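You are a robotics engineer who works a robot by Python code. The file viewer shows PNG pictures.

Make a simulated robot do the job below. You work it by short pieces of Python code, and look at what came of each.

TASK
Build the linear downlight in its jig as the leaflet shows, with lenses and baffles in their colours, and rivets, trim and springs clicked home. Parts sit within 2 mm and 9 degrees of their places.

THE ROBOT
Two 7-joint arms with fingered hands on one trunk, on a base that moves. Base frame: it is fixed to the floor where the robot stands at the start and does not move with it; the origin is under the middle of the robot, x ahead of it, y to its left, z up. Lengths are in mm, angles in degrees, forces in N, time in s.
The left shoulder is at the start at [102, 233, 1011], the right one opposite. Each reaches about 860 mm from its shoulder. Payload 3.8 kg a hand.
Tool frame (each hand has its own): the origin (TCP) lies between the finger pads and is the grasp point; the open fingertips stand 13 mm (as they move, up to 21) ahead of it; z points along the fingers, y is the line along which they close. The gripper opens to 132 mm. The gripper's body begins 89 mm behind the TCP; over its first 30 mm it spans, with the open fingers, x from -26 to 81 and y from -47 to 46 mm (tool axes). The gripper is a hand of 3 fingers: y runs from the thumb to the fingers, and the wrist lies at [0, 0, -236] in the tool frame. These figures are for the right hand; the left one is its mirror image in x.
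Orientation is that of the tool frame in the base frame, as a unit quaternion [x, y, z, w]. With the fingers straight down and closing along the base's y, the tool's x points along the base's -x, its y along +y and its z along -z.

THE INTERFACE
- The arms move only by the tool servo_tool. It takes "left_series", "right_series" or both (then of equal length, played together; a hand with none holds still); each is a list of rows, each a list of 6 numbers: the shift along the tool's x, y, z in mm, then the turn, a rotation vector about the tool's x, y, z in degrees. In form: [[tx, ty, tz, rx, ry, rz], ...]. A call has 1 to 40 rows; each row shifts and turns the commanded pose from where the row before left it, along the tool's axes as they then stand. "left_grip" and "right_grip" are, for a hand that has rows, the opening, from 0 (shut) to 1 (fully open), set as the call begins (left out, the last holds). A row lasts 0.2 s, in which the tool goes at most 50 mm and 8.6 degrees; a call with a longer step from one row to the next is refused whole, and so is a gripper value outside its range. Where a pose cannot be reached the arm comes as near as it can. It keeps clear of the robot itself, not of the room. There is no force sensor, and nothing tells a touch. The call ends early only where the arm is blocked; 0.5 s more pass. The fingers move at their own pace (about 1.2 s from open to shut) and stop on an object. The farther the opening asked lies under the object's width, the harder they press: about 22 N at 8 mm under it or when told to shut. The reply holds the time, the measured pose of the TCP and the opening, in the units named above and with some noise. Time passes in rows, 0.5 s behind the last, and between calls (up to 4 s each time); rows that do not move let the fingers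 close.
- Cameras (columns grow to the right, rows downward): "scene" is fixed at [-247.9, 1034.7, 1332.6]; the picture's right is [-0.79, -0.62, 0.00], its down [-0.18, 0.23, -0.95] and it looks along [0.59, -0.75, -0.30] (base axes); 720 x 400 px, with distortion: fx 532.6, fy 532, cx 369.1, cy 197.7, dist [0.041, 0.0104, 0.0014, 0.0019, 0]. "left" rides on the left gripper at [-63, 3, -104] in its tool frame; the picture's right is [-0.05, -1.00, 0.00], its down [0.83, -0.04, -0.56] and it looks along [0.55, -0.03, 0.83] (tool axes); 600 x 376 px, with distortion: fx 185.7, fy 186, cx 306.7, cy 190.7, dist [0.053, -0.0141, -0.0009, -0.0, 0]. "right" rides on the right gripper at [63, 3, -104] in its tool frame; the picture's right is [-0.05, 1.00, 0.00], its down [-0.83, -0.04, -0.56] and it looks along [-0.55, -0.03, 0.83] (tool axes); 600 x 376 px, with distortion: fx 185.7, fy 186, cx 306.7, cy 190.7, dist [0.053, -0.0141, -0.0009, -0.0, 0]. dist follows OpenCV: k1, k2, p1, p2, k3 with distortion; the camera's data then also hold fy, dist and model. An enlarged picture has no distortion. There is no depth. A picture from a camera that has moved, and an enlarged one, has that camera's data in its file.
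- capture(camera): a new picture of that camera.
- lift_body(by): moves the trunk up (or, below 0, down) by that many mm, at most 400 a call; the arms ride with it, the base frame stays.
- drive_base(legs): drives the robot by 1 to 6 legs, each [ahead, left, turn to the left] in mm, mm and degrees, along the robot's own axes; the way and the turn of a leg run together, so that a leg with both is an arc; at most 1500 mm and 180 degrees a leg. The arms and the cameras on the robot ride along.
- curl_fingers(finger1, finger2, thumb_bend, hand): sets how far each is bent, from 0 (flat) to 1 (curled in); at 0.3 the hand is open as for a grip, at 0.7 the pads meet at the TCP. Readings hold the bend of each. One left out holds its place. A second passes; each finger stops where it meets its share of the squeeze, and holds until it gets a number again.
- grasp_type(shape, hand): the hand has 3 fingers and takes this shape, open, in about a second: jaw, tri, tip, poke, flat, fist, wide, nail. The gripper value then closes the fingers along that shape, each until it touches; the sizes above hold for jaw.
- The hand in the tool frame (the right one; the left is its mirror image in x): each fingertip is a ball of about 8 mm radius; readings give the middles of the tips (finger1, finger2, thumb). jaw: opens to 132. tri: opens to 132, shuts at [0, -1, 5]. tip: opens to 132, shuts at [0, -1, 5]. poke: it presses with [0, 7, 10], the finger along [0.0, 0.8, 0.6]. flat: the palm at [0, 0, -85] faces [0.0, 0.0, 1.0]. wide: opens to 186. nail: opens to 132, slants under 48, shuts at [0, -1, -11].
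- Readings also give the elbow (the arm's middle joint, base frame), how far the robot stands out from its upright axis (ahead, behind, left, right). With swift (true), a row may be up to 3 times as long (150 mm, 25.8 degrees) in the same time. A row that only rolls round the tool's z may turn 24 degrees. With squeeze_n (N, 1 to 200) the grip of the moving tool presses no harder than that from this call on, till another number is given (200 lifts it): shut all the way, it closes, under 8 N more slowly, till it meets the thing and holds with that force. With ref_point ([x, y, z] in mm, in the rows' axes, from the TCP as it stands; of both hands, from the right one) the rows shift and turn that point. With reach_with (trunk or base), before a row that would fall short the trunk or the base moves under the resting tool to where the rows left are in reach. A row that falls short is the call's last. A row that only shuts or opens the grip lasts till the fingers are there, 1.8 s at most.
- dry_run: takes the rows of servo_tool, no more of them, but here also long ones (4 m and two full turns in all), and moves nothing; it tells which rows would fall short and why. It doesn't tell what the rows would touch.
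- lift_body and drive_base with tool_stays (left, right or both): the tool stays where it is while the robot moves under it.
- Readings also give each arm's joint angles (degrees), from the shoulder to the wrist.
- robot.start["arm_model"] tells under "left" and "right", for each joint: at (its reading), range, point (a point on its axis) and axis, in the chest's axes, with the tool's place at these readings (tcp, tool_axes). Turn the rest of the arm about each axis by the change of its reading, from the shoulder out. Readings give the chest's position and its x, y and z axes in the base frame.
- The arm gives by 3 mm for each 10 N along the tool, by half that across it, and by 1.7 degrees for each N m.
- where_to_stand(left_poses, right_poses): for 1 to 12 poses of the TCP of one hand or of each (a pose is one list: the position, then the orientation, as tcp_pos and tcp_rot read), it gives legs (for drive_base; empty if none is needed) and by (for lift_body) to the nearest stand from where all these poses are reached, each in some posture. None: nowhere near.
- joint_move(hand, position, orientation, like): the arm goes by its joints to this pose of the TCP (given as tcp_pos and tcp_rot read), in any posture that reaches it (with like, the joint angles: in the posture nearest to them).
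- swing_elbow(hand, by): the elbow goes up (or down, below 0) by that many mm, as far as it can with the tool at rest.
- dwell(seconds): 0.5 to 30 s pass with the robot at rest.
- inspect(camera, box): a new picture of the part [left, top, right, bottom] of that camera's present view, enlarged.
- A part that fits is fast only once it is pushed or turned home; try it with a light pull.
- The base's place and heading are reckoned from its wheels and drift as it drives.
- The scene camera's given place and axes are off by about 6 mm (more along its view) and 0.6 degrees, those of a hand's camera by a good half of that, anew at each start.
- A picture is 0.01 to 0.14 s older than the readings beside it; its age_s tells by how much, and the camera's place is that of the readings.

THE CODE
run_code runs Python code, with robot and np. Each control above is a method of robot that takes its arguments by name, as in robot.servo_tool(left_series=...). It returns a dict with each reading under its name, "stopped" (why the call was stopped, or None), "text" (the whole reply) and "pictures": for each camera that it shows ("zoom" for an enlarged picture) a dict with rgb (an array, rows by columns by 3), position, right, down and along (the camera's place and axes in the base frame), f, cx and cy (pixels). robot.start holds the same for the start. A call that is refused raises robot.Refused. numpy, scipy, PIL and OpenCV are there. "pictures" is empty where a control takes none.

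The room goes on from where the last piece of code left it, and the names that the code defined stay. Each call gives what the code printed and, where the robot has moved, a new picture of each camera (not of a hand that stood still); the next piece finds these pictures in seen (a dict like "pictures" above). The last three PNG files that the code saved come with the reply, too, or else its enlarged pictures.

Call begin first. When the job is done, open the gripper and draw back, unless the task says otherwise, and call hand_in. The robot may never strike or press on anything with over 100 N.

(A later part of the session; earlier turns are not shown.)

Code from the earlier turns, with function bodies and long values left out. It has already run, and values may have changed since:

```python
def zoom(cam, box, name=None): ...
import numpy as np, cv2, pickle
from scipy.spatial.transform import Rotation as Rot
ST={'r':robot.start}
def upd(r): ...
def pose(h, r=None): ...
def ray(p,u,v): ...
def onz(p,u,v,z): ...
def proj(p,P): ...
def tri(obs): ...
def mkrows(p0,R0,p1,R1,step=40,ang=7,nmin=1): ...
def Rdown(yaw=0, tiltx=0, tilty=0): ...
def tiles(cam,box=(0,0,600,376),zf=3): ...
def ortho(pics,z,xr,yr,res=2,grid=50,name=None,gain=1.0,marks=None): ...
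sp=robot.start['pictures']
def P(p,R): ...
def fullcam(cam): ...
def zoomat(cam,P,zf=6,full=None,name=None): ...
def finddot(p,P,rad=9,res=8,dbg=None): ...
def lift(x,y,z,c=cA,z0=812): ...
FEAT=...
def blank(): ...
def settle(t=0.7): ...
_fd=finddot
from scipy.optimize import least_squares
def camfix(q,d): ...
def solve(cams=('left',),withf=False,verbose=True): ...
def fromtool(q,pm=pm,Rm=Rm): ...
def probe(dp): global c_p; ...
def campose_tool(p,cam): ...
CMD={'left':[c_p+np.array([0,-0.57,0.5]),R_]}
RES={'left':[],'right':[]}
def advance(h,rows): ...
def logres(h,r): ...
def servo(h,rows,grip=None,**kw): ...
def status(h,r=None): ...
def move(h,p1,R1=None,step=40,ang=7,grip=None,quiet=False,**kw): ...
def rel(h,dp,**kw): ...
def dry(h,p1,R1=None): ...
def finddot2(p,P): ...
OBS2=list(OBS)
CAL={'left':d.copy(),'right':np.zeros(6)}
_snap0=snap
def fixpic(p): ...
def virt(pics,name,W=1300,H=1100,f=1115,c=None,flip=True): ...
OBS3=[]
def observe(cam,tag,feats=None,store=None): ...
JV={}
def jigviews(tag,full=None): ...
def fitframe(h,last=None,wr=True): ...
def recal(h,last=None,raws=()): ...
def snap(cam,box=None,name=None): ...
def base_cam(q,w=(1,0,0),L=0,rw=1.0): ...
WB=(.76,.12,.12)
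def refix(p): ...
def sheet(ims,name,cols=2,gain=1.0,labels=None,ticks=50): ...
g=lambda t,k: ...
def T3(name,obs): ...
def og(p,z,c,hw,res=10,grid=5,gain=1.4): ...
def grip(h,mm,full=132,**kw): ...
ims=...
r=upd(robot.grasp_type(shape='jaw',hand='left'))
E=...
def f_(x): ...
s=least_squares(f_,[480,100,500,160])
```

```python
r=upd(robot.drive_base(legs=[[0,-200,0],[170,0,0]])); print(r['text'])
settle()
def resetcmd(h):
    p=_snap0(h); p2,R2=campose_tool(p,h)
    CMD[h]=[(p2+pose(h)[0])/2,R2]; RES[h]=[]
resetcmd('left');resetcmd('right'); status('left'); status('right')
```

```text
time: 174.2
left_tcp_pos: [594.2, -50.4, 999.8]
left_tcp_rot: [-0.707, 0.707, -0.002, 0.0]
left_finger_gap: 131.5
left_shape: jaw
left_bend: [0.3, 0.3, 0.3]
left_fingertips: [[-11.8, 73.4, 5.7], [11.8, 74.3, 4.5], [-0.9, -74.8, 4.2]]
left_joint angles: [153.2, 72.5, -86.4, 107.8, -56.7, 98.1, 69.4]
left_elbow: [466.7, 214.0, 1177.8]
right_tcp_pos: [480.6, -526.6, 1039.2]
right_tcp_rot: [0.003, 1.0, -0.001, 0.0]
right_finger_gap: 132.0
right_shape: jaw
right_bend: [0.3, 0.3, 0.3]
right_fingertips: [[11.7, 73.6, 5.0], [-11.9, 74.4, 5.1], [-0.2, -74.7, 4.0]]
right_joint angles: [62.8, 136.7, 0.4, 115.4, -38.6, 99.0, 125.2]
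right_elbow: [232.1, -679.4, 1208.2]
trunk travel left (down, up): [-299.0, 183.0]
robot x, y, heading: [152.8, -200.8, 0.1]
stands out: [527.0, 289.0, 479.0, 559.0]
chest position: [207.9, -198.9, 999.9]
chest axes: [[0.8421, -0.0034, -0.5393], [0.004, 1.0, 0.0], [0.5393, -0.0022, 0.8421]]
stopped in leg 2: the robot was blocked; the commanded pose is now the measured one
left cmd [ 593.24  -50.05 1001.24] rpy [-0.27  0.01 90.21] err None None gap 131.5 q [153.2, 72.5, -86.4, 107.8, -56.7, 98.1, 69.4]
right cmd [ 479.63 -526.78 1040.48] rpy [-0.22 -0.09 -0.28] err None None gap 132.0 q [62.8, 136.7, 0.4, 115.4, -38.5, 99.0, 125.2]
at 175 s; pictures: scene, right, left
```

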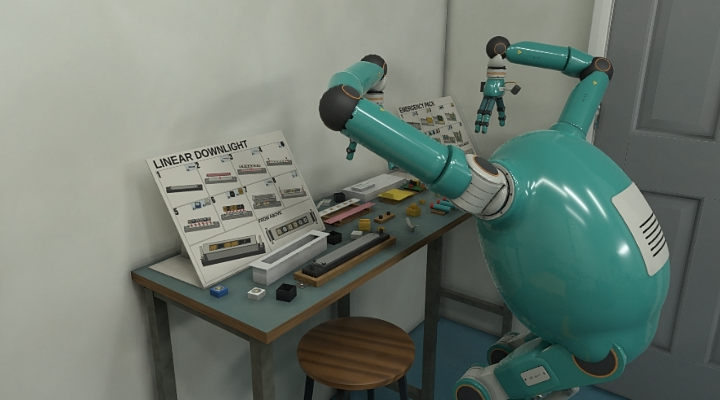

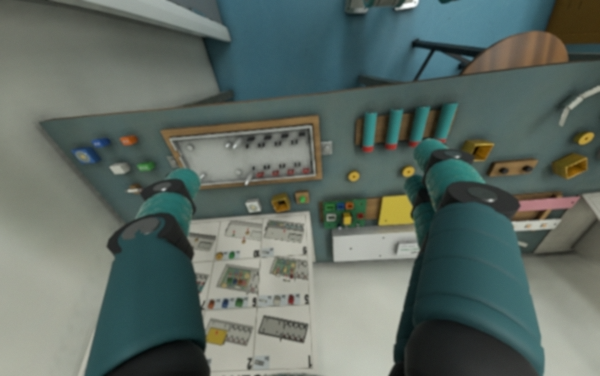

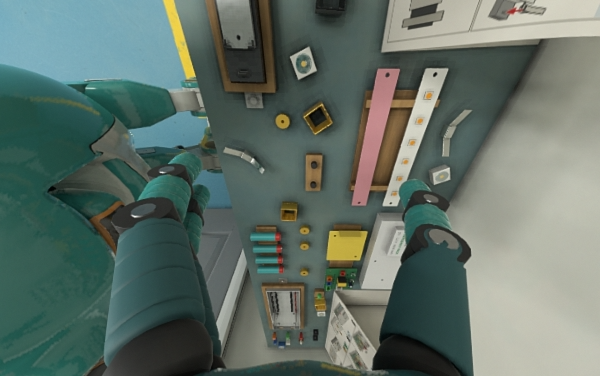

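```python
a=snap('scene',[280,280,560,400],'z1.png')
old=sp['scene']['rgb'][290:400,280:440]; new=snap('scene')['rgb'][290:400,280:440]
sheet([cv2.resize(old,None,fx=4,fy=4,interpolation=cv2.INTER_CUBIC),cv2.resize(new,None,fx=4,fy=4,interpolation=cv2.INTER_CUBIC)],'o1.png',gain=1.5)
b=snap('right',[330,0,600,110],'z2.png')
```

```text
at 175 s; pictures: z1.png, o1.png, z2.png
```

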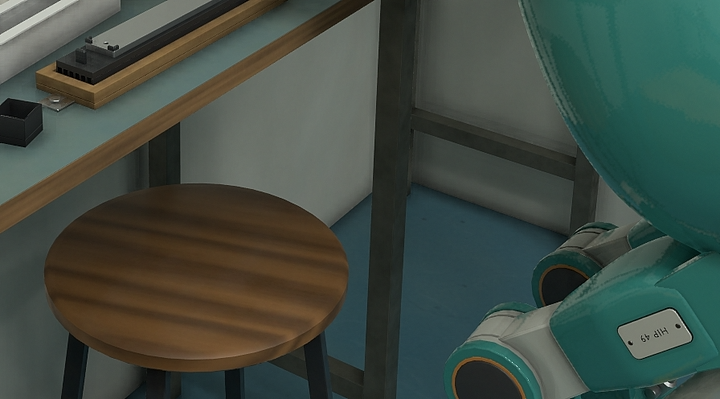

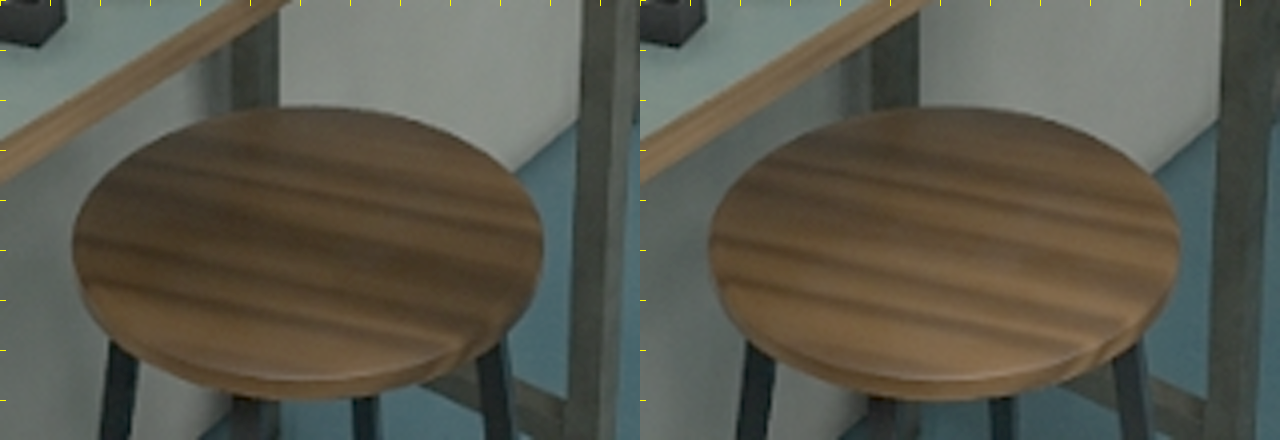

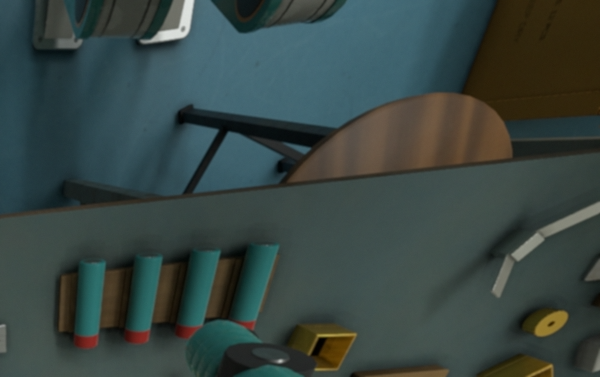

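```python
move('left',[450,-50,1000],Rdown(90,0,0)); settle()
K_=snap('left',[200,30,400,156],'z1.png')
```

```text
left cmd [ 450.  -50. 1000.] rpy [ 0.  0. 90.] err [ 0.8  0.6 -2.3] [-0.   -0.32  0.  ] gap 131.5 q [154.6, 79.4, -71.0, 132.4, -43.6, 96.9, 91.8]
at 177 s; pictures: scene, left, z1.png
```

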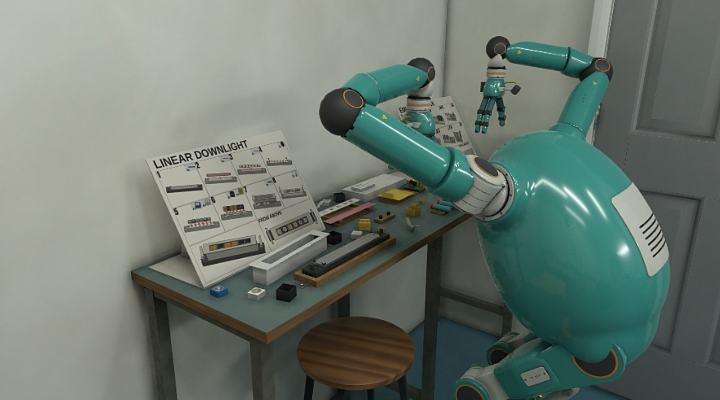

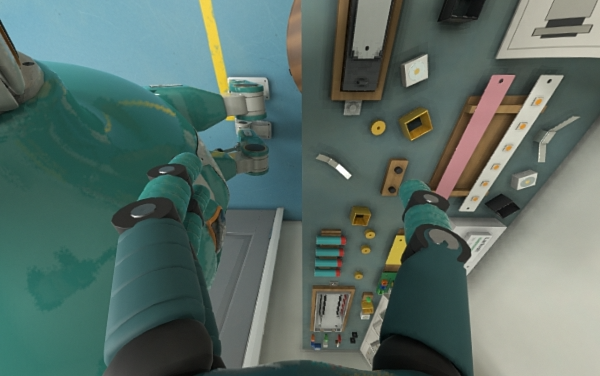

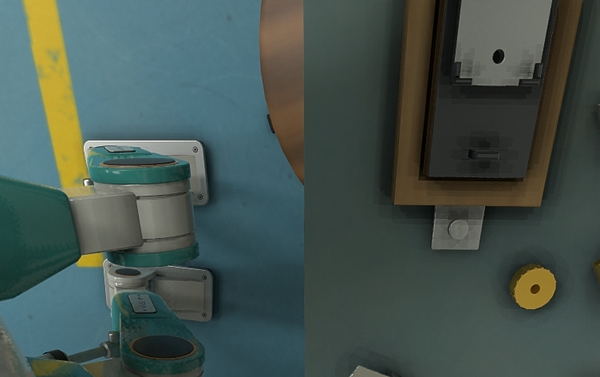

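```python
OBS3_old=OBS3; OBS3=[]; JV_old=JV; JV={}
JP={'HL':[505,242,833],'HR':[515,36,833],'RIV':[610,-135,815],'S1':[495,-110,815],'S2':[808,-55,815],'pinkL':[695,10,817],'pinkR':[705,-195,817],'ledL':[757,12,818],'ledR':[767,-190,818],'G1':[607,-42,815],'rack':[720,-30,812]}
for i,(p,R) in enumerate([([560,-60,900],Rdown(90,0,0)),([620,-120,900],Rdown(180,0,0)),([700,-90,900],Rdown(90,0,0)),([760,-100,900],Rdown(0,0,-15)),([690,-120,900],Rdown(-90,0,0)),([560,-120,900],Rdown(-30,0,0)),([520,60,900],Rdown(-90,0,0)),([520,260,900],Rdown(-90,0,0)),([510,220,900],Rdown(0,0,0)),([510,200,900],Rdown(90,0,0)),([515,20,900],Rdown(90,0,0))]):
    r=move('left',p,R)
    if r['stopped']: break
    f=observe('left','g%d'%(i+1)); jigviews('g%d'%(i+1),f)
blank()
```

```text
left cmd [560. -60. 900.] rpy [ 0.  0. 90.] err [-0.5 -1.  -2.3] [0.08 0.08 0.  ] gap 131.5 q [138.0, 73.7, -80.3, 124.3, -66.1, 89.4, 80.9]
g1 [('W2', [1.2, 0.3]), ('W3', [1.7, -1.2]), ('L1', [1.9, -0.8]), ('L3', [1.7, -0.7]), ('L2', [1.8, -0.5]), ('L5', [1.6, -1.0])]
left cmd [ 620. -120.  900.] rpy [  0.   0. 180.] err [-0.5 -1.4 -1.1] [0.11 0.34 0.  ] gap 131.5 q [145.3, 60.1, -91.6, 107.2, -64.9, 84.8, 165.0]
g2 [('W2', [1.3, 1.1]), ('W3', [1.2, -0.3]), ('L1', [1.5, -0.7]), ('L3', [1.4, 0.1]), ('L6', [1.3, -0.1]), ('L2', [1.4, 0.0]), ('L5', [1.4, -0.0])]
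left cmd [700. -90. 900.] rpy [ 0.  0. 90.] err [ 0.4 -1.3 -0.9] [-0.24  0.24 -0.16] gap 131.5 q [134.6, 58.3, -82.1, 90.4, -72.1, 93.4, 62.1]
g3 [('L1', [0.9, -0.1]), ('L3', [0.1, -0.1]), ('L6', [-0.4, -0.6]), ('L2', [0.4, 0.2]), ('L5', [-0.2, -0.4])]
left cmd [ 760. -100.  900.] rpy [ -0. -15.   0.] err [ 0.6 -1.3 -1.1] [-0.08 -0.06 -0.24] gap 131.5 q [133.4, 56.7, -80.3, 90.5, -87.1, 87.3, -26.5]
g4 [('W2', [-1.3, 1.4]), ('W3', [-1.7, 0.0]), ('L1', [-0.2, -0.1]), ('L3', [-1.4, 0.5]), ('L6', [-2.1, 0.2]), ('L2', [-1.0, 0.5]), ('L5', [-1.9, 0.3])]
left cmd [ 690. -120.  900.] rpy [  0.   0. -90.] err [ 0.5 -0.8 -2. ] [-0.16  0.32 -0.08] gap 131.5 q [130.8, 53.8, -74.6, 90.3, -75.5, 97.3, -112.9]
g5 [('W2', [-0.5, 1.4]), ('W3', [0.0, 0.9]), ('B1', [2.2, -3.1]), ('L1', [0.3, 0.1]), ('L3', [-0.2, 1.2]), ('L6', [-0.5, 1.0]), ('L2', [-0.1, 1.1]), ('L5', [-0.4, 1.1])]
left cmd [ 560. -120.  900.] rpy [  0.   0. -30.] err [-0.3 -1.6  1. ] [-0.47  0.01 -0.02] gap 131.5 q [137.1, 62.5, -76.4, 119.6, -67.1, 90.5, -31.8]
g6 [('W1', [1.7, -0.6])]
left cmd [520.  60. 900.] rpy [  0.   0. -90.] err [ 0.9 -1.   0.3] [-0.24  0.24 -0.16] gap 131.5 q [124.3, 99.1, -66.4, 134.3, -63.9, 94.9, -113.9]
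g7 [('W2', [0.8, 0.3]), ('W1', [1.3, -1.0]), ('B1', [1.3, -2.0])]
left cmd [520. 260. 900.] rpy [  0.   0. -90.] err [-0.  -1.2 -1.3] [-0.32  0.32 -0.16] gap 131.5 q [117.9, 125.1, -74.5, 117.5, -69.0, 95.3, -158.5]
g8 [('W1', [1.3, 0.5]), ('B1', [1.7, -0.1])]
left cmd [510. 220. 900.] rpy [ 0.  0. -0.] err [ 0.9 -0.4 -1.4] [-0.11  0.    0.  ] gap 131.5 q [113.5, 124.8, -67.8, 124.8, -66.6, 93.5, -60.4]
g9 [('W2', [0.5, -1.4]), ('W1', [1.6, 1.2])]
left cmd [510. 200. 900.] rpy [ 0.  0. 90.] err [ 1.2  0.5 -0.9] [0. 0. 0.] gap 131.5 q [109.4, 123.3, -62.4, 126.9, -65.3, 92.8, 33.6]
g10 [('W2', [0.4, -0.6])]
left cmd [515.  20. 900.] rpy [ 0.  0. 90.] err [ 0.4 -1.1 -0.8] [ 0.16 -0.16 -0.16] gap 131.5 q [117.0, 89.1, -54.9, 135.4, -64.6, 98.1, 77.6]
g11 [('W2', [0.4, -0.3]), ('W3', [-0.3, -0.6]), ('L1', [0.2, -0.7]), ('L3', [0.2, -0.6]), ('L2', [0.3, -0.6])]
at 212 s; pictures: scene, left, b.png
```

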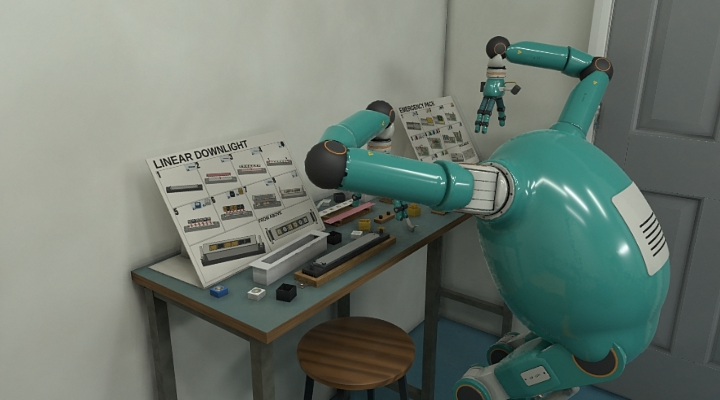

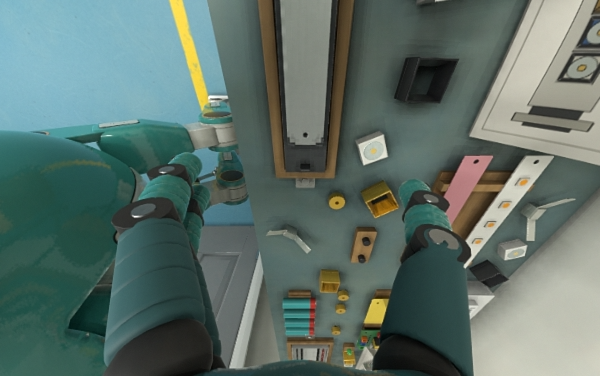

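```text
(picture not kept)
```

```python
raws=[o[3] for o in OBS3]+[p['raw'] for t in JV.values() for p in t.values() if p is not None]
recal('left',raws=raws)
for k in list(FEAT): FEAT['o'+k]=FEAT[k].copy()
OBS=[(c,t,k,base_cam(q,WB),uv) for c,t,k,q,uv in OBS3]+[(c,t,'o'+k,base_cam(q,WB),uv) for c,t,k,q,uv in OBS2+OBS3_old]
d,F=solve(verbose=False); CAL['left']=d.copy()
FEAT={k:v for k,v in F.items() if k[0]!='o'}
for t in JV:
    for k in JV[t]:
        if JV[t][k] is not None: JV[t][k]=refix(JV[t][k])
sel=[('g1','RIV'),('g2','RIV'),('g6','RIV'),('g6','S1'),('g1','S1'),('g2','S1')]
sheet([JV[t][k]['rgb'][:376] for t,k in sel],'o1.png',gain=1.5,labels=sel)
sel=[('g3','S2'),('g4','S2'),('g5','S2'),('g2','S2'),('g3','pinkL'),('g5','pinkR')]
sheet([JV[t][k]['rgb'][:376] for t,k in sel],'o2.png',gain=1.5,labels=sel)
```

```text
left frame fit [ 0.66 -0.92 -0.98 -0.06  0.13 -0.07] n 12 chi 0.9669516506406054
rms 0.391013781210961 d [ 1.12 -3.91 -2.84  0.05  0.14 -0.1 ] sd [0.1  0.2  0.22 0.03 0.02 0.02]
B1 [610.88 442.01 814.64]
L1 [757.8  -10.21 820.6 ]
L2 [759.2  -42.16 820.56]
L3 [760.58 -74.1  820.52]
L5 [ 763.31 -137.91  820.96]
L6 [ 764.64 -170.    820.75]
W1 [541.14 402.81 813.71]
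W2 [588.71  16.76 814.67]
W3 [ 837.42 -133.51  814.8 ]
oB1 [608.85 443.   815.27]
oL1 [756.99  -8.93 820.74]
oL2 [758.96 -41.15 820.34]
oL3 [760.58 -73.15 820.35]
oL5 [ 763.62 -137.01  820.35]
oL6 [ 765.3  -169.25  820.06]
oW1 [539.23 401.93 814.99]
oW2 [587.83  17.42 814.56]
oW3 [ 838.09 -132.41  814.33]
Traceback (most recent call last):
  File "code38", line 12, in <module>
    sheet([JV[t][k]['rgb'][:376] for t,k in sel],'o1.png',gain=1.5,labels=sel)
           ~~~~~~~~^^^^^^^
TypeError: 'NoneType' object is not subscriptable
at 212 s; pictures: none, as the robot has not moved
```

```python
def show(sel,name,cols=2):
    sel=[s for s in sel if JV[s[0]].get(s[1]) is not None]
    sheet([JV[t][k]['rgb'][:376] for t,k in sel],name,gain=1.5,labels=sel,cols=cols)
show([('g1','RIV'),('g2','RIV'),('g6','RIV'),('g6','S1'),('g1','S1'),('g2','S1'),('g11','S1')],'o1.png')
show([('g3','S2'),('g4','S2'),('g5','S2'),('g2','S2'),('g3','pinkL'),('g5','pinkR')],'o2.png')
```

```text
at 212 s; pictures: o1.png, o2.png
```

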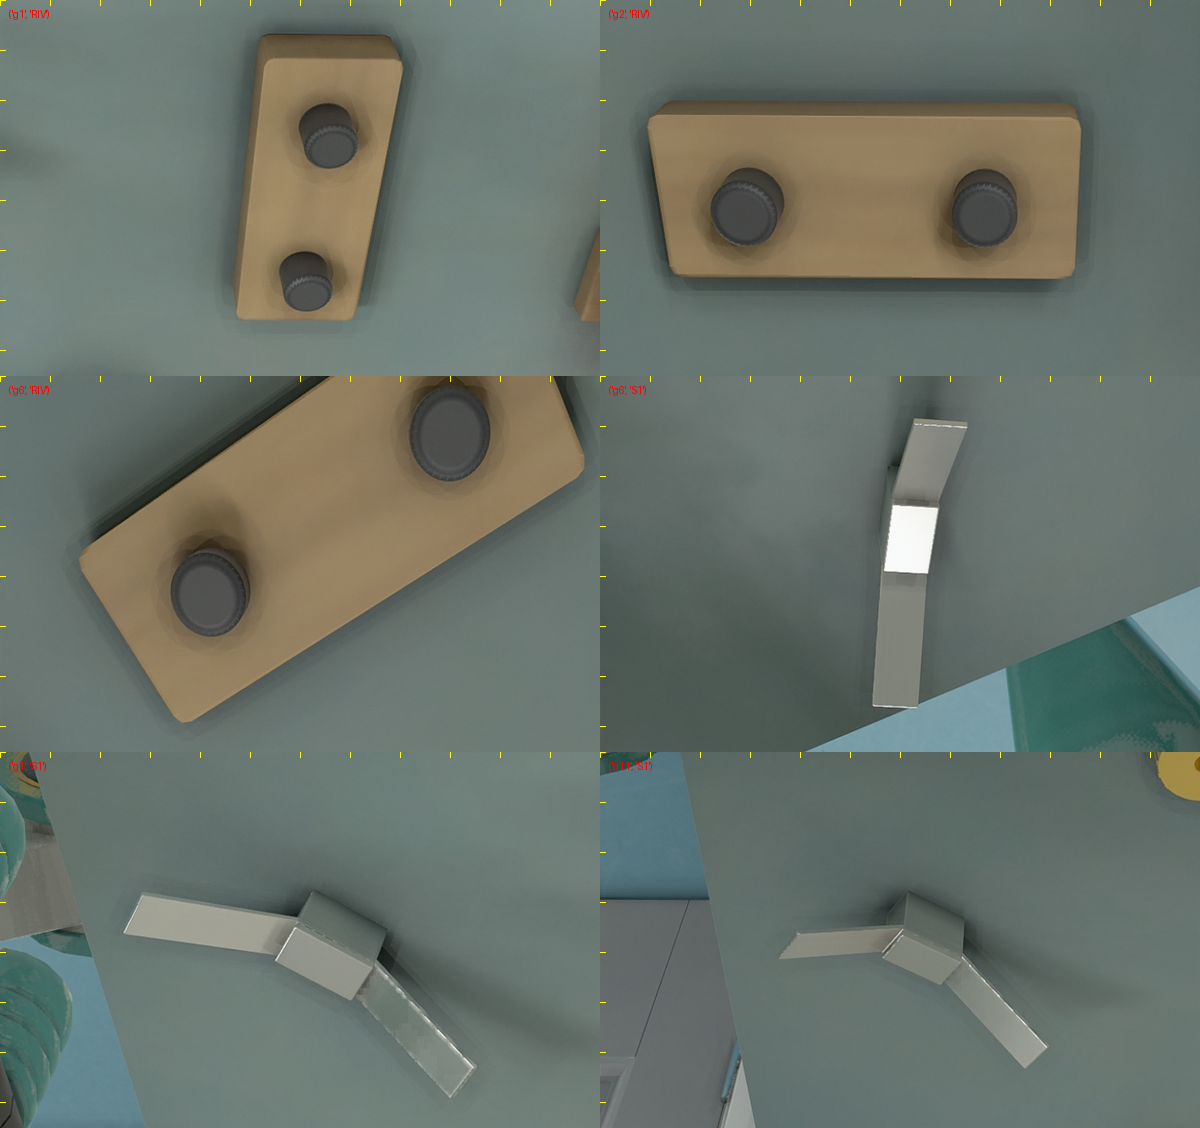

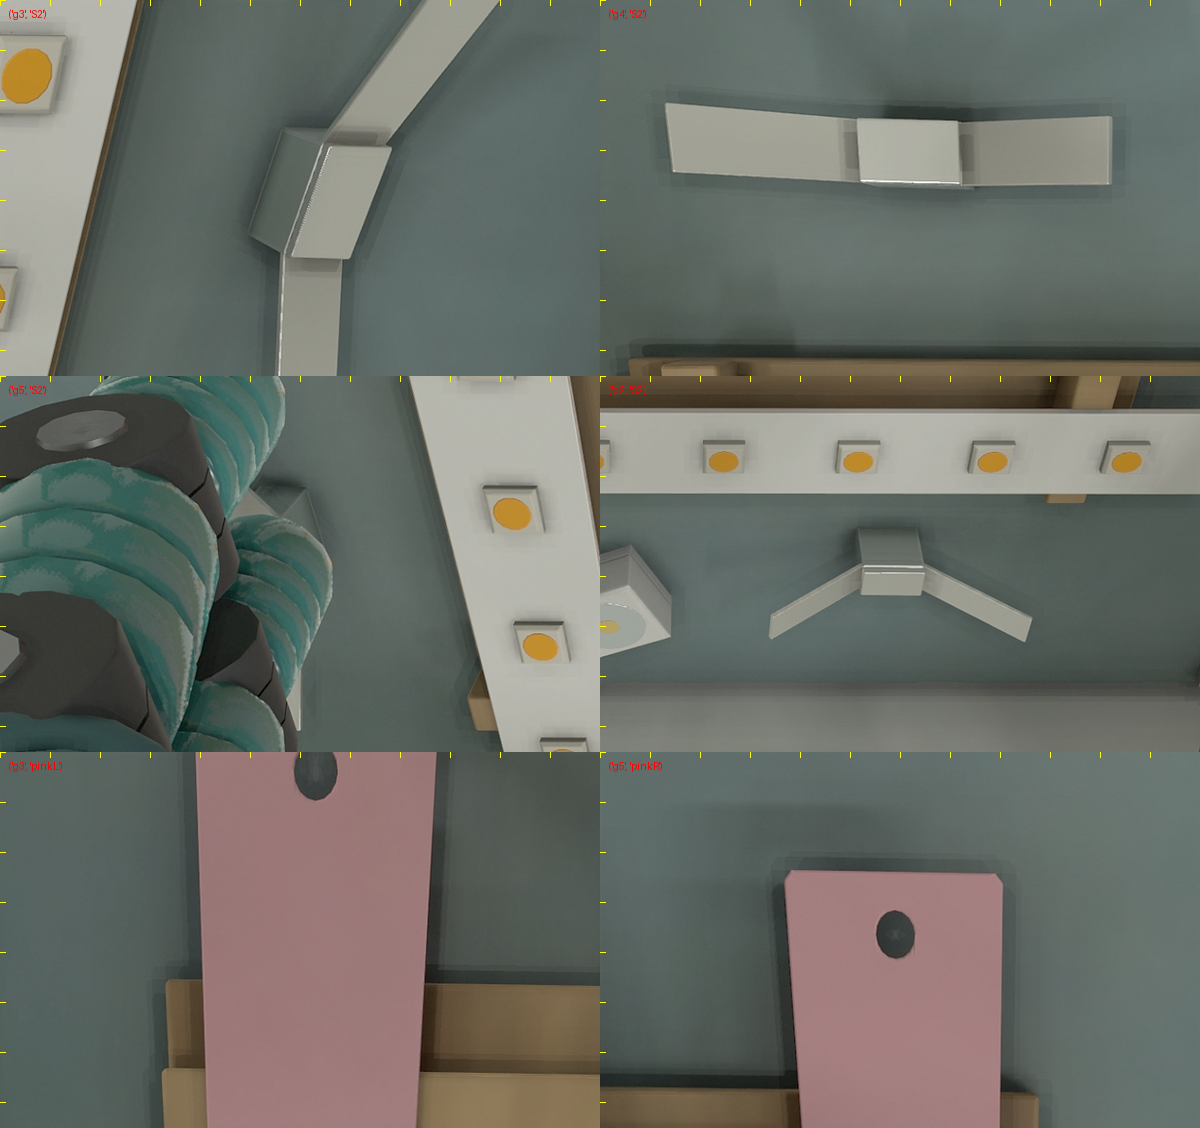

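```python
def findhole(p,P,rad=7,res=10,dbg=None,amin=10,amax=30,frac=0.5):
    P=np.array(P,float)
    im=ortho(p,P[2],(P[0]-rad,P[0]+rad),(P[1]-rad,P[1]+rad),res,grid=0).astype(np.float32)
    s=cv2.GaussianBlur(im[...,0],(0,0),0.8)
    hi=np.percentile(s,60); 
    if hi<30: return None
    lo=np.percentile(s,6); th=hi-(hi-lo)*frac*0.6
    m=(s<th).astype(np.uint8); m=cv2.morphologyEx(m,cv2.MORPH_OPEN,np.ones((5,5),np.uint8))
    cs,_=cv2.findContours(m,cv2.RETR_EXTERNAL,cv2.CHAIN_APPROX_NONE)
    best=None
    for c in cs:
        A=cv2.contourArea(c)/res**2; x,y,w,h=cv2.boundingRect(c)
        if x==0 or y==0 or x+w>=s.shape[1] or y+h>=s.shape[0]: continue
        if amin<A<amax and 0.85<w/h<1.18 and A*res**2/(w*h)>0.68:
            M=cv2.moments(c); cen=np.array([M['m10'],M['m01']])/M['m00']
            d=np.linalg.norm(cen-rad*res)
            if best is None or d<best[0]: best=(d,cen,A,c)
    if dbg is not None:
        o=im.astype(np.uint8).copy()
        if best: cv2.drawContours(o,[best[3]],-1,(255,0,0),1)
        dbg.append(o)
    if best is None: return None
    c=best[1]; X=np.array([P[0]+rad-c[1]/res,P[1]+rad-c[0]/res,P[2]])
    return proj(p,X)[0],X,best[2]
def trihole(key,P,views=None,dbg=None,maxd=330):
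    for it in range(2):
        obs=[];tags=[]
        for t in (views or JV):
            p=JV[t].get(key)
            if p is None or np.linalg.norm(p['position']-P)>maxd: continue
            f=findhole(p,P,dbg=dbg if it else None)
            if f: obs.append((p,*f[0])); tags.append((t,round(2*np.sqrt(f[2]/np.pi),1)))
        X,e=tri(obs); P=X
    print(key,X,[(t[0],float(t[1]),round(x,2)) for t,x in zip(tags,e)]); return X
dbg=[]
HL=trihole('HL',np.array([507,242,833.]),dbg=dbg); HR=trihole('HR',np.array([516,36,833.]),dbg=dbg)
pkL=trihole('pinkL',np.array([696,13,817.]),dbg=dbg); pkR=trihole('pinkR',np.array([705,-193,817.]),dbg=dbg)
ldL=trihole('ledL',np.array([757,13,818.]),dbg=dbg); ldR=trihole('ledR',np.array([765.6,-193,818.]),dbg=dbg)
for a,b in [(HL,HR),(pkL,pkR),(ldL,ldR)]: print((a+b)/2,np.linalg.norm(a-b),np.degrees(np.arctan2(b[0]-a[0],a[1]-b[1])))
sheet(dbg,'o1.png',cols=8,ticks=0)
```

```text
HL [506.7  242.39 831.84] [('g7', 4.5, 0.08), ('g8', 5.1, 0.06), ('g9', 4.7, 0.09), ('g10', 4.9, 0.14)]
HR [515.83  35.52 832.25] [('g2', 5.0, 0.42), ('g6', 4.5, 0.12), ('g7', 4.9, 0.22), ('g9', 4.4, 0.1), ('g10', 4.3, 0.23), ('g11', 4.5, 0.57)]
pinkL [696.88  10.56 817.43] [('g1', 5.1, 0.52), ('g5', 5.1, 0.25), ('g6', 5.1, 0.25), ('g7', 5.1, 0.11), ('g11', 5.1, 0.3)]
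pinkR [ 705.79 -195.92  817.95] [('g1', 5.0, 0.32), ('g2', 5.1, 0.4), ('g3', 5.2, 0.37), ('g4', 5.1, 0.3), ('g5', 5.1, 0.34)]
ledL [756.92  13.16 818.14] [('g1', 5.1, 0.42), ('g2', 5.1, 0.65), ('g5', 5.1, 0.37), ('g7', 5.1, 0.29), ('g11', 5.1, 0.44)]
ledR [ 765.59 -193.4   818.44] [('g2', 5.1, 0.42), ('g3', 5.1, 0.37), ('g4', 5.1, 0.34), ('g5', 5.0, 0.18)]
[511.26 138.95 832.04] 207.0713646917015 2.5274921631295157
[701.33 -92.68 817.69] 206.67367209059717 2.468572589770158
[761.25 -90.12 818.29] 206.74914205862567 2.4055515894473607
at 212 s; pictures: o1.png
```

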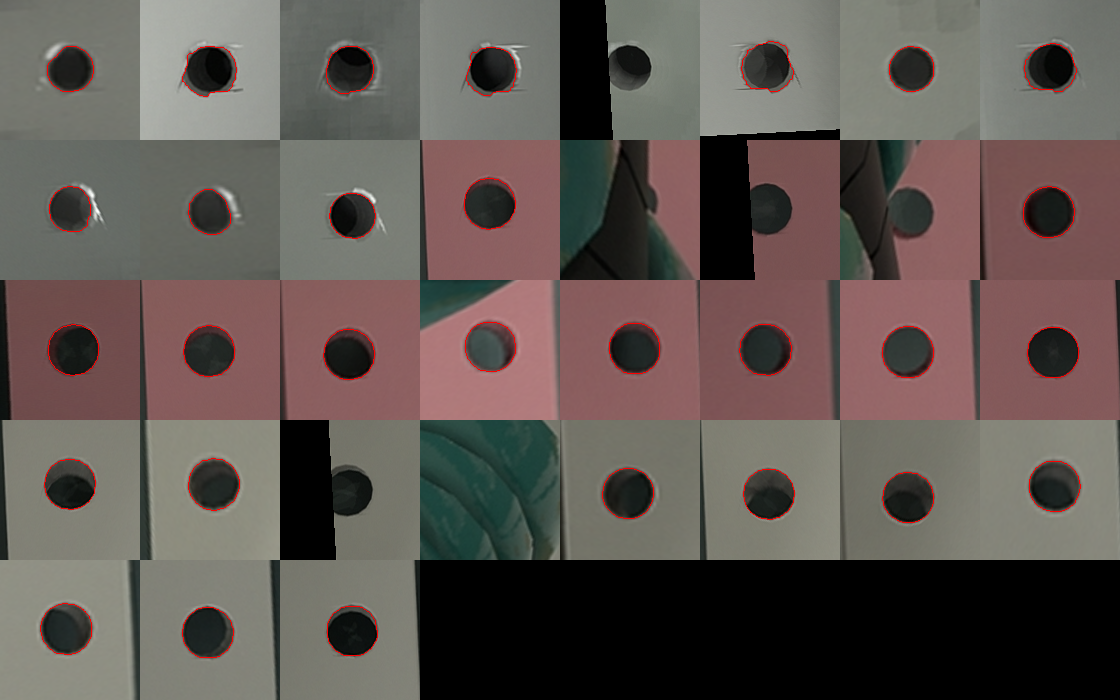

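```python
move('left',[520,280,1000],Rdown(60,0,0))
OBS3_L=OBS3; OBS3=[]
r=move('right',[600,-250,960],Rdown(0,0,0)); print([l for l in r['text'].splitlines() if 'allow' in l])
def finddot2(p,P): return _fd(p,P,rad=14,res=6)
observe('right','r0')
```

```text
left cmd [ 520.  280. 1000.] rpy [ 0.  0. 60.] err [ 0.9  1.2 -1. ] [-0.51 -0.03 -0.25] gap 131.5 q [114.2, 121.3, -54.8, 103.9, -64.9, 112.8, -11.6]
right cmd [ 600. -250.  960.] rpy [-0.  0. -0.] err [-33.1 -84.5  23.5] [ 0.11 -0.11 -0.34] gap 132.0 q [-25.8, 146.6, 92.4, 104.3, -56.2, 97.0, 160.1]
["right joints allow a turn about the tool's z of: [10.0, -330.0]"]
r0 []
at 217 s; pictures: scene, right, left, 787_zoom.png, 788_zoom.png, 789_zoom.png
```

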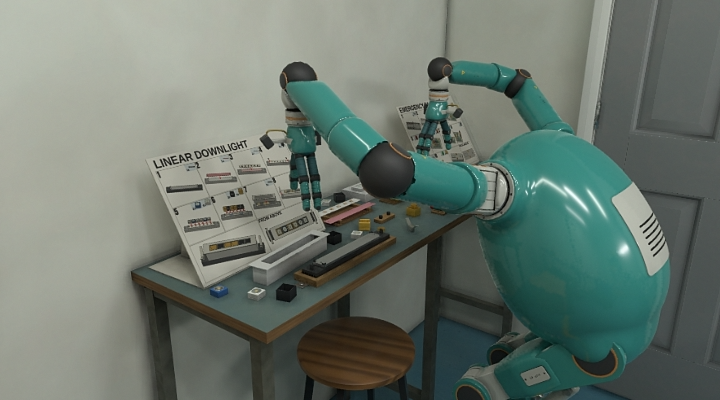

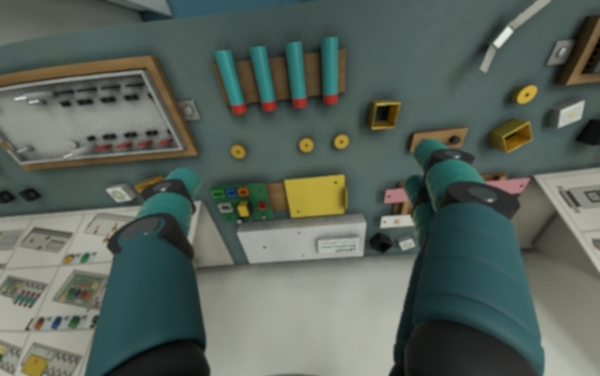

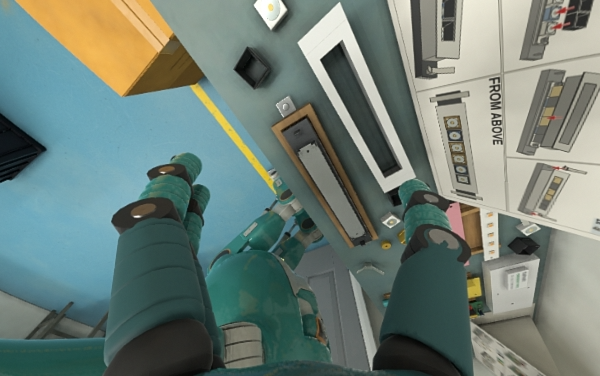

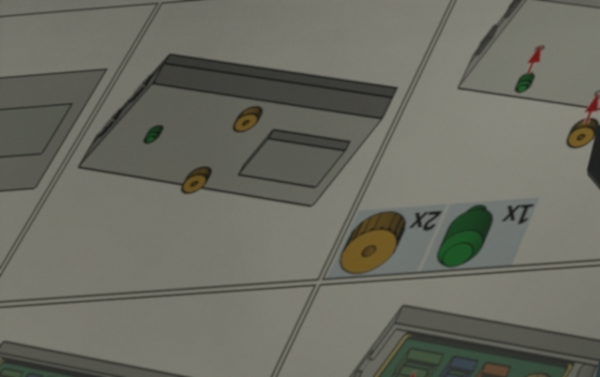

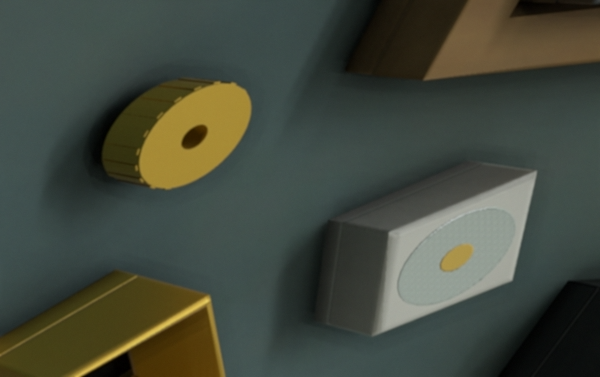

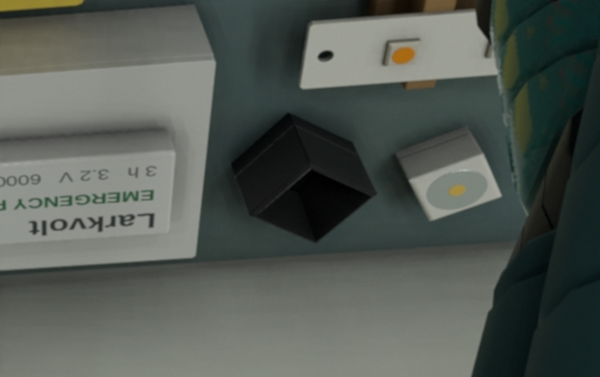

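```python
print(r['text'][-700:]); print(r.keys())
AM=robot.start['arm_model']
def fk(h,q,r=None,pts=False):
    r=r or ST['r']; m=AM[h]
    T=np.eye(4); P=[]
    for i in range(7):
        a=np.array(m['axis'][i]);p=np.array(m['point'][i]);R=Rot.from_rotvec(a/np.linalg.norm(a)*np.radians(q[i]-m['at'][i])).as_matrix()
        P.append(T[:3,:3]@p+T[:3,3])
        Ti=np.eye(4);Ti[:3,:3]=R;Ti[:3,3]=p-R@p; T=T@Ti
    C=np.array(r['chest axes']).T; c=np.array(r['chest position'])
    pos=c+C@(T[:3,:3]@np.array(m['tcp'])+T[:3,3]); Rr=Rot.from_matrix(C@T[:3,:3]@np.array(m['tool_axes']).T)
    return (pos,Rr,[c+C@x for x in P]) if pts else (pos,Rr)
for h in ['left','right']:
    print(fk(h,ST['r'][h+'_joint angles'])[0],pose(h)[0])
ql=[135,49,-58,85,-73,100,-17]
print(fk('left',ql)[0]-[152.8,-200.8,0])
for s3 in (1,-1):
  for s5 in (1,-1):
    for s7 in (1,):
      p,R=fk('right',[135,49,-58*s3,85,-73*s5,100,-17*s7]); print(s3,s5,p-[152.8,-200.8,0],R.apply([0,0,1]),R.apply([0,1,0]))
```

```text
ght_shape: jaw
right_bend: [0.3, 0.3, 0.3]
right_fingertips: [[11.7, 73.6, 5.0], [-11.9, 74.4, 5.1], [-0.2, -74.7, 4.0]]
right_joint angles: [-25.8, 146.6, 92.4, 104.3, -56.2, 97.0, 160.1]
right_elbow: [441.2, -601.0, 1168.0]
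right hand out of reach, approached as far as the arm can: row 6 (row 6: joint 2 at its end (1 is at the shoulder); short by 17.0 mm and 0.0 degrees)
right joints allow a turn about the tool's z of: [10.0, -330.0]
trunk travel left (down, up): [-299.0, 183.0]
robot x, y, heading: [152.9, -200.8, 0.1]
stands out: [461.0, 290.0, 611.0, 467.0]
chest position: [208.6, -197.9, 1000.6]
chest axes: [[0.8428, -0.0035, -0.5382], [0.0041, 1.0, -0.0001], [0.5382, -0.0021, 0.8428]]
dict_keys(['stopped', 'text', 'time', 'left_tcp_pos', 'left_tcp_rot', 'left_finger_gap', 'left_shape', 'left_bend', 'left_fingertips', 'left_joint angles', 'left_elbow', 'right_tcp_pos', 'right_tcp_rot', 'right_finger_gap', 'right_shape', 'right_bend', 'right_fingertips', 'right_joint angles', 'right_elbow', 'right hand out of reach, approached as far as the arm can', "right joints allow a turn about the tool's z of", 'trunk travel left (down, up)', 'robot x, y, heading', 'stands out', 'chest position', 'chest axes', 'pictures'])
[521.21 281.2  999.74] [521.4 281.1 999.4]
[ 567.37 -333.37  983.09] [ 566.8 -334.4  983.6]
[ 521.17    6.67 1024.67]
1 1 [ 521.2    -4.81 1024.75] [ 0.07  0.26 -0.96] [ 0.   -0.97 -0.26]
1 -1 [ 345.61 -142.63 1409.73] [-0.67 -0.32  0.67] [-0.36 -0.64 -0.68]
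-1 1 [ 250.82 -375.9  1438.08] [-0.2   0.83  0.53] [ 0.65  0.52 -0.56]
-1 -1 [ 249.8  -672.19 1106.05] [-0.21 -0.43 -0.88] [ 0.12  0.88 -0.46]
at 217 s; pictures: none, as the robot has not moved
```

```python
def servo(h,rows,grip=None,**kw):
    args={h+'_series':[[float(x) for x in w] for w in rows]}
    if grip is not None: args[h+'_grip']=float(grip)
    args.update(kw)
    r=upd(robot.servo_tool(**args))
    advance(h,rows)
    oor=[k for k in r if 'out of reach' in k or 'short' in k]
    extra=[l for l in r['text'].splitlines() if not any(l.startswith(x) for x in ('time','left_','right_','trunk travel','robot x','stands out','chest','left joints allow','right joints allow'))]
    if extra: print('NOTE:',extra)
    if r['stopped'] or oor:
        r['stopped']=r['stopped'] or 'short'
        print('STOPPED:',r['stopped']); resetcmd(h)
    else: logres(h,r)
    return r
def resetcmd(h):
    p=_snap0(h); p2,R2=campose_tool(p,h)
    CMD[h]=[(p2+pose(h)[0])/2,R2]; RES[h]=[]
def jmove(h,p,R,like=None):
    kw={} if like is None else {'like':[float(x) for x in like]}
    r=upd(robot.joint_move(hand=h,position=[float(x) for x in p],orientation=[float(x) for x in R.as_quat()],**kw))
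    print(r['stopped']); settle(0.5); resetcmd(h); status(h); return r
resetcmd('right')
move('right',[490,-500,1040],Rdown(0))
r=jmove('right',[490,-500,1040],Rdown(150),like=[140,85,-75,115,-60,100,0])
print(r['text'])
```

```text
right cmd [ 490. -500. 1040.] rpy [-0.  0. -0.] err [-0.6  0.1  0.7] [ 0.11 -0.11 -0.23] gap 132.0 q [-8.1, 118.9, 86.2, 112.0, -49.3, 114.7, 148.1]
None
right cmd [ 489.66 -500.37 1039.84] rpy [ -0.11  -0.02 149.75] err None None gap 132.0 q [-46.8, 119.0, 123.1, 115.1, -54.6, 116.0, 0.9]
time: 224.7
left_tcp_pos: [521.2, 281.1, 999.1]
left_tcp_rot: [-0.498, 0.867, -0.002, 0.0]
left_finger_gap: 131.5
left_shape: jaw
left_bend: [0.3, 0.3, 0.3]
left_fingertips: [[-11.8, 73.4, 5.7], [11.8, 74.3, 4.5], [-0.9, -74.8, 4.2]]
left_joint angles: [134.1, 120.3, -75.3, 106.4, -68.9, 113.5, -9.9]
left_elbow: [257.1, 348.6, 1107.4]
right_tcp_pos: [489.8, -499.5, 1039.1]
right_tcp_rot: [0.965, -0.26, 0.001, -0.002]
right_finger_gap: 132.0
right_shape: jaw
right_bend: [0.3, 0.3, 0.3]
right_fingertips: [[11.7, 73.6, 5.0], [-11.9, 74.4, 5.1], [-0.2, -74.7, 4.0]]
right_joint angles: [-47.0, 119.0, 123.2, 115.1, -54.6, 116.0, 0.9]
right_elbow: [341.2, -714.7, 1131.5]
trunk travel left (down, up): [-317.0, 164.0]
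robot x, y, heading: [153.0, -200.8, 0.1]
stands out: [444.0, 286.0, 615.0, 584.0]
chest position: [204.2, -198.1, 1018.2]
chest axes: [[0.853, -0.0035, -0.5219], [0.004, 1.0, 0.0], [0.5219, -0.0021, 0.853]]
at 225 s; pictures: scene, right
```

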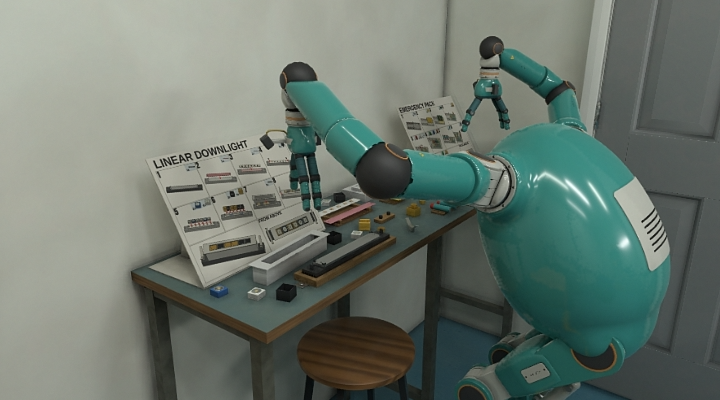

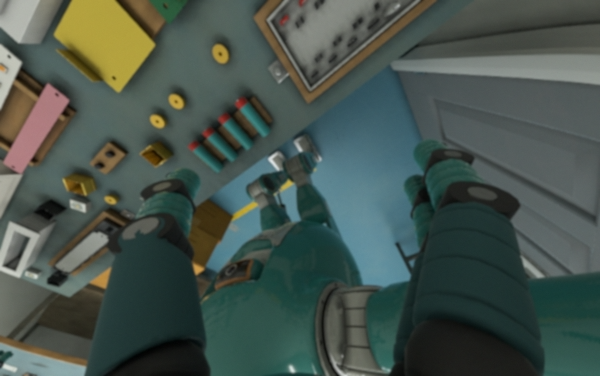

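```python
def ik(h,p,R,q0,w=0.02):
    rng=np.array(AM[h]['range']); q0=np.array(q0,float)
    def f(q):
        a,b=fk(h,q); return np.concatenate([a-p,np.degrees((b*R.inv()).as_rotvec())*3,(q-q0)*w])
    s=least_squares(f,np.clip(q0,rng[:,0]+1,rng[:,1]-1),bounds=(rng[:,0],rng[:,1]))
    return s.x,np.linalg.norm(s.fun[:6])
for p in ([490,-500,1040],[520,-620,1000],[560,-400,1000]):
    q,e=ik('right',np.array(p,float),Rdown(150),[135,85,-75,110,-60,100,0]); print(p,q,e,fk('right',q,pts=True)[2][3])
q,e=ik('right',np.array([520,-620,1000.]),Rdown(150),[135,85,-75,110,-60,100,0])
move('right',[520,-620,1000],Rdown(150))
r=jmove('right',[520,-620,1000],Rdown(150),like=q)
```

```text
[490, -500, 1040] [143.96 102.57 -67.59 122.57 -50.42 113.37   0.85] 0.002898647880792374 [ 340.69 -720.89 1140.92]
[520, -620, 1000] [136.02 115.93 -74.47 113.62 -64.58 111.96 -27.69] 0.0061349980372931235 [ 276.49 -742.3  1113.18]
[560, -400, 1000] [140.81  82.43 -73.46 117.27 -58.56 102.33   9.92] 0.0023950372619774537 [ 437.63 -661.24 1157.63]
right cmd [ 520. -620. 1000.] rpy [  0.   0. 150.] err [0.5 1.2 0. ] [ 0.33 -0.09 -0.16] gap 132.0 q [-51.2, 105.3, 111.8, 107.0, -66.1, 111.4, -27.5]
None
right cmd [ 520.71 -619.86 1001.34] rpy [  0.14   0.14 149.8 ] err None None gap 132.0 q [-46.4, 105.7, 107.6, 106.9, -66.5, 112.2, -27.3]
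at 234 s; pictures: scene, right
```

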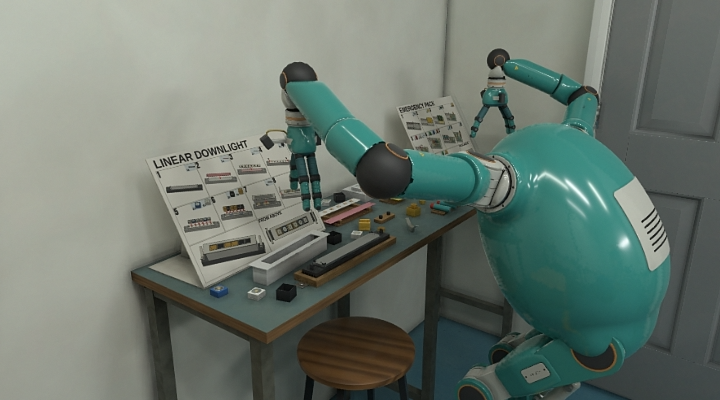

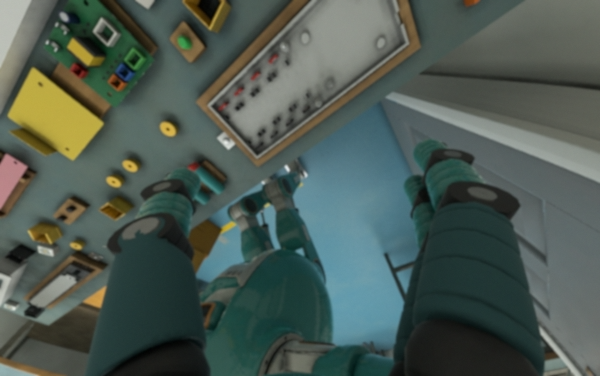

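```python
dry('right',[600,-230,1000],Rdown(150))
q,e=ik('right',np.array([600,-230,1000.]),Rdown(150),[135,60,-75,110,-60,100,0]); print(q,e)
q0=np.array(ST['r']['right_joint angles'])
for s in np.linspace(0,1,9):
    p,R,P=fk('right',q0+(q-q0)*s,pts=True); print(round(s,2),p,R.apply([0,0,1]),'elbow',P[3],'wrist',P[5])
```

```text
right hand would fall short: row 3, 4 (row 3: joint 2 at its end (1 is at the shoulder); short by 12.0 mm and 0.0 degrees; another posture of the arm reaches the last pose; with reach_with the robot looks for a place from which the rows are in reach)
right fingertips at the last pose, as now bent (base frame): [[572.0, -300.0, 995.0], [551.0, -288.0, 995.0], [635.0, -165.0, 996.0]]
[144.36  51.58 -76.39  97.69 -62.19  98.37  20.28] 0.003822170266170104
0.0 [ 519.33 -619.16 1001.34] [ 0. -0. -1.] elbow [ 276.37 -742.1  1114.39] wrist [ 519.12 -618.22 1237.57]
0.12 [ 514.36 -643.04  988.6 ] [ 0.06  0.11 -0.99] elbow [ 251.07 -754.6  1083.11] wrist [ 500.89 -668.33 1223.09]
0.25 [ 525.48 -641.51  958.75] [ 0.09  0.27 -0.96] elbow [ 252.56 -762.31 1032.53] wrist [ 503.74 -706.27 1184.89]
0.38 [ 556.09 -603.42  928.39] [ 0.08  0.45 -0.89] elbow [ 288.18 -757.88  980.92] wrist [ 537.68 -709.6  1138.62]
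0.5 [ 594.57 -528.78  915.79] [-0.    0.57 -0.82] elbow [ 353.17 -735.94  949.16] wrist [ 595.11 -663.9  1109.56]
0.62 [ 620.74 -431.37  926.92] [-0.12  0.59 -0.8 ] elbow [ 431.17 -695.21  953.54] wrist [ 649.57 -570.67 1115.52]
0.75 [ 622.56 -334.79  951.61] [-0.21  0.48 -0.85] elbow [ 499.21 -639.27  999.73] wrist [ 671.45 -448.58 1152.77]
0.88 [ 608.27 -262.8   975.71] [-0.18  0.27 -0.95] elbow [ 535.24 -575.68 1080.71] wrist [ 649.72 -326.19 1199.47]
1.0 [ 600. -230. 1000.] [-0.  0. -1.] elbow [ 524.85 -513.74 1179.27] wrist [ 600.05 -229.93 1236.23]
at 234 s; pictures: scene
```

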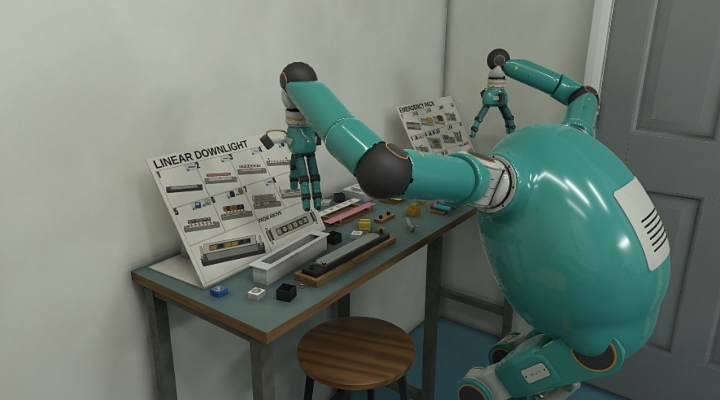

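```python
best=[]
for p0 in ([520,-620,1000],[520,-560,1000],[480,-560,1020],[560,-680,1000],[560,-500,1000]):
    qa,e=ik('right',np.array(p0,float),Rdown(150),q0)
    for p1 in (p0,[520,-500,1000],[560,-400,1000],[560,-300,1000]):
        qb,e2=ik('right',np.array(p1,float),Rdown(150),[135,85,-75,110,-60,100,0])
        tr=np.array([fk('right',qa+(qb-qa)*s)[0] for s in np.linspace(0,1,13)])
        print(p0,p1,round(qa[1]),round(qb[1]),'min z',round(tr[:,2].min()),'x',round(tr[:,0].min()),round(tr[:,0].max()),'y',round(tr[:,1].min()),round(tr[:,1].max()))
```

```text
[520, -620, 1000] [520, -620, 1000] 106 116 min z 987 x 520 538 y -622 -603
[520, -620, 1000] [520, -500, 1000] 106 102 min z 973 x 519 534 y -620 -500
[520, -620, 1000] [560, -400, 1000] 106 82 min z 949 x 517 569 y -622 -400
[520, -620, 1000] [560, -300, 1000] 106 66 min z 936 x 516 586 y -629 -300
[520, -560, 1000] [520, -560, 1000] 111 110 min z 992 x 519 525 y -573 -560
[520, -560, 1000] [520, -500, 1000] 111 102 min z 981 x 515 526 y -564 -500
[520, -560, 1000] [560, -400, 1000] 111 82 min z 959 x 516 564 y -577 -400
[520, -560, 1000] [560, -300, 1000] 111 66 min z 951 x 516 578 y -585 -300
[480, -560, 1020] [480, -560, 1020] 108 114 min z 1008 x 480 491 y -563 -554
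[480, -560, 1020] [520, -500, 1000] 108 102 min z 984 x 480 521 y -560 -500
[480, -560, 1020] [560, -400, 1000] 108 82 min z 965 x 480 560 y -570 -400
[480, -560, 1020] [560, -300, 1000] 108 66 min z 959 x 480 566 y -577 -300
[560, -680, 1000] [560, -680, 1000] 109 113 min z 994 x 560 571 y -684 -674
[560, -680, 1000] [520, -500, 1000] 109 102 min z 981 x 520 560 y -680 -500
[560, -680, 1000] [560, -400, 1000] 109 82 min z 950 x 551 589 y -680 -400
[560, -680, 1000] [560, -300, 1000] 109 66 min z 930 x 547 611 y -687 -300
[560, -500, 1000] [560, -500, 1000] 123 97 min z 987 x 543 561 y -576 -500
[560, -500, 1000] [520, -500, 1000] 123 102 min z 994 x 520 560 y -564 -500
[560, -500, 1000] [560, -400, 1000] 123 82 min z 974 x 544 569 y -567 -400
[560, -500, 1000] [560, -300, 1000] 123 66 min z 966 x 548 588 y -573 -300
at 234 s; pictures: none, as the robot has not moved
```

```python
move('right',[540,-520,1010],Rdown(150))
qb,e2=ik('right',np.array([560,-230,1000.]),Rdown(150),[135,65,-75,110,-60,100,0]); print(qb)
try:
    r=jmove('right',[560,-230,1000],Rdown(150),like=qb)
except robot.Refused as ex: print('refused',ex)
```

```text
right cmd [ 540. -520. 1010.] rpy [  0.   0. 150.] err [-1.4  0.6 -0.5] [-0.08  0.14  0.45] gap 132.0 q [-42.6, 119.5, 110.4, 108.8, -61.6, 112.1, -9.5]
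[147.51  53.45 -75.37 105.1  -58.35  97.14  26.77]
None
right cmd [ 560.05 -229.67 1000.93] rpy [ -0.15  -0.09 150.  ] err None None gap 132.0 q [145.6, 53.0, -72.9, 105.0, -59.4, 98.6, 27.6]
at 242 s; pictures: scene, right
```

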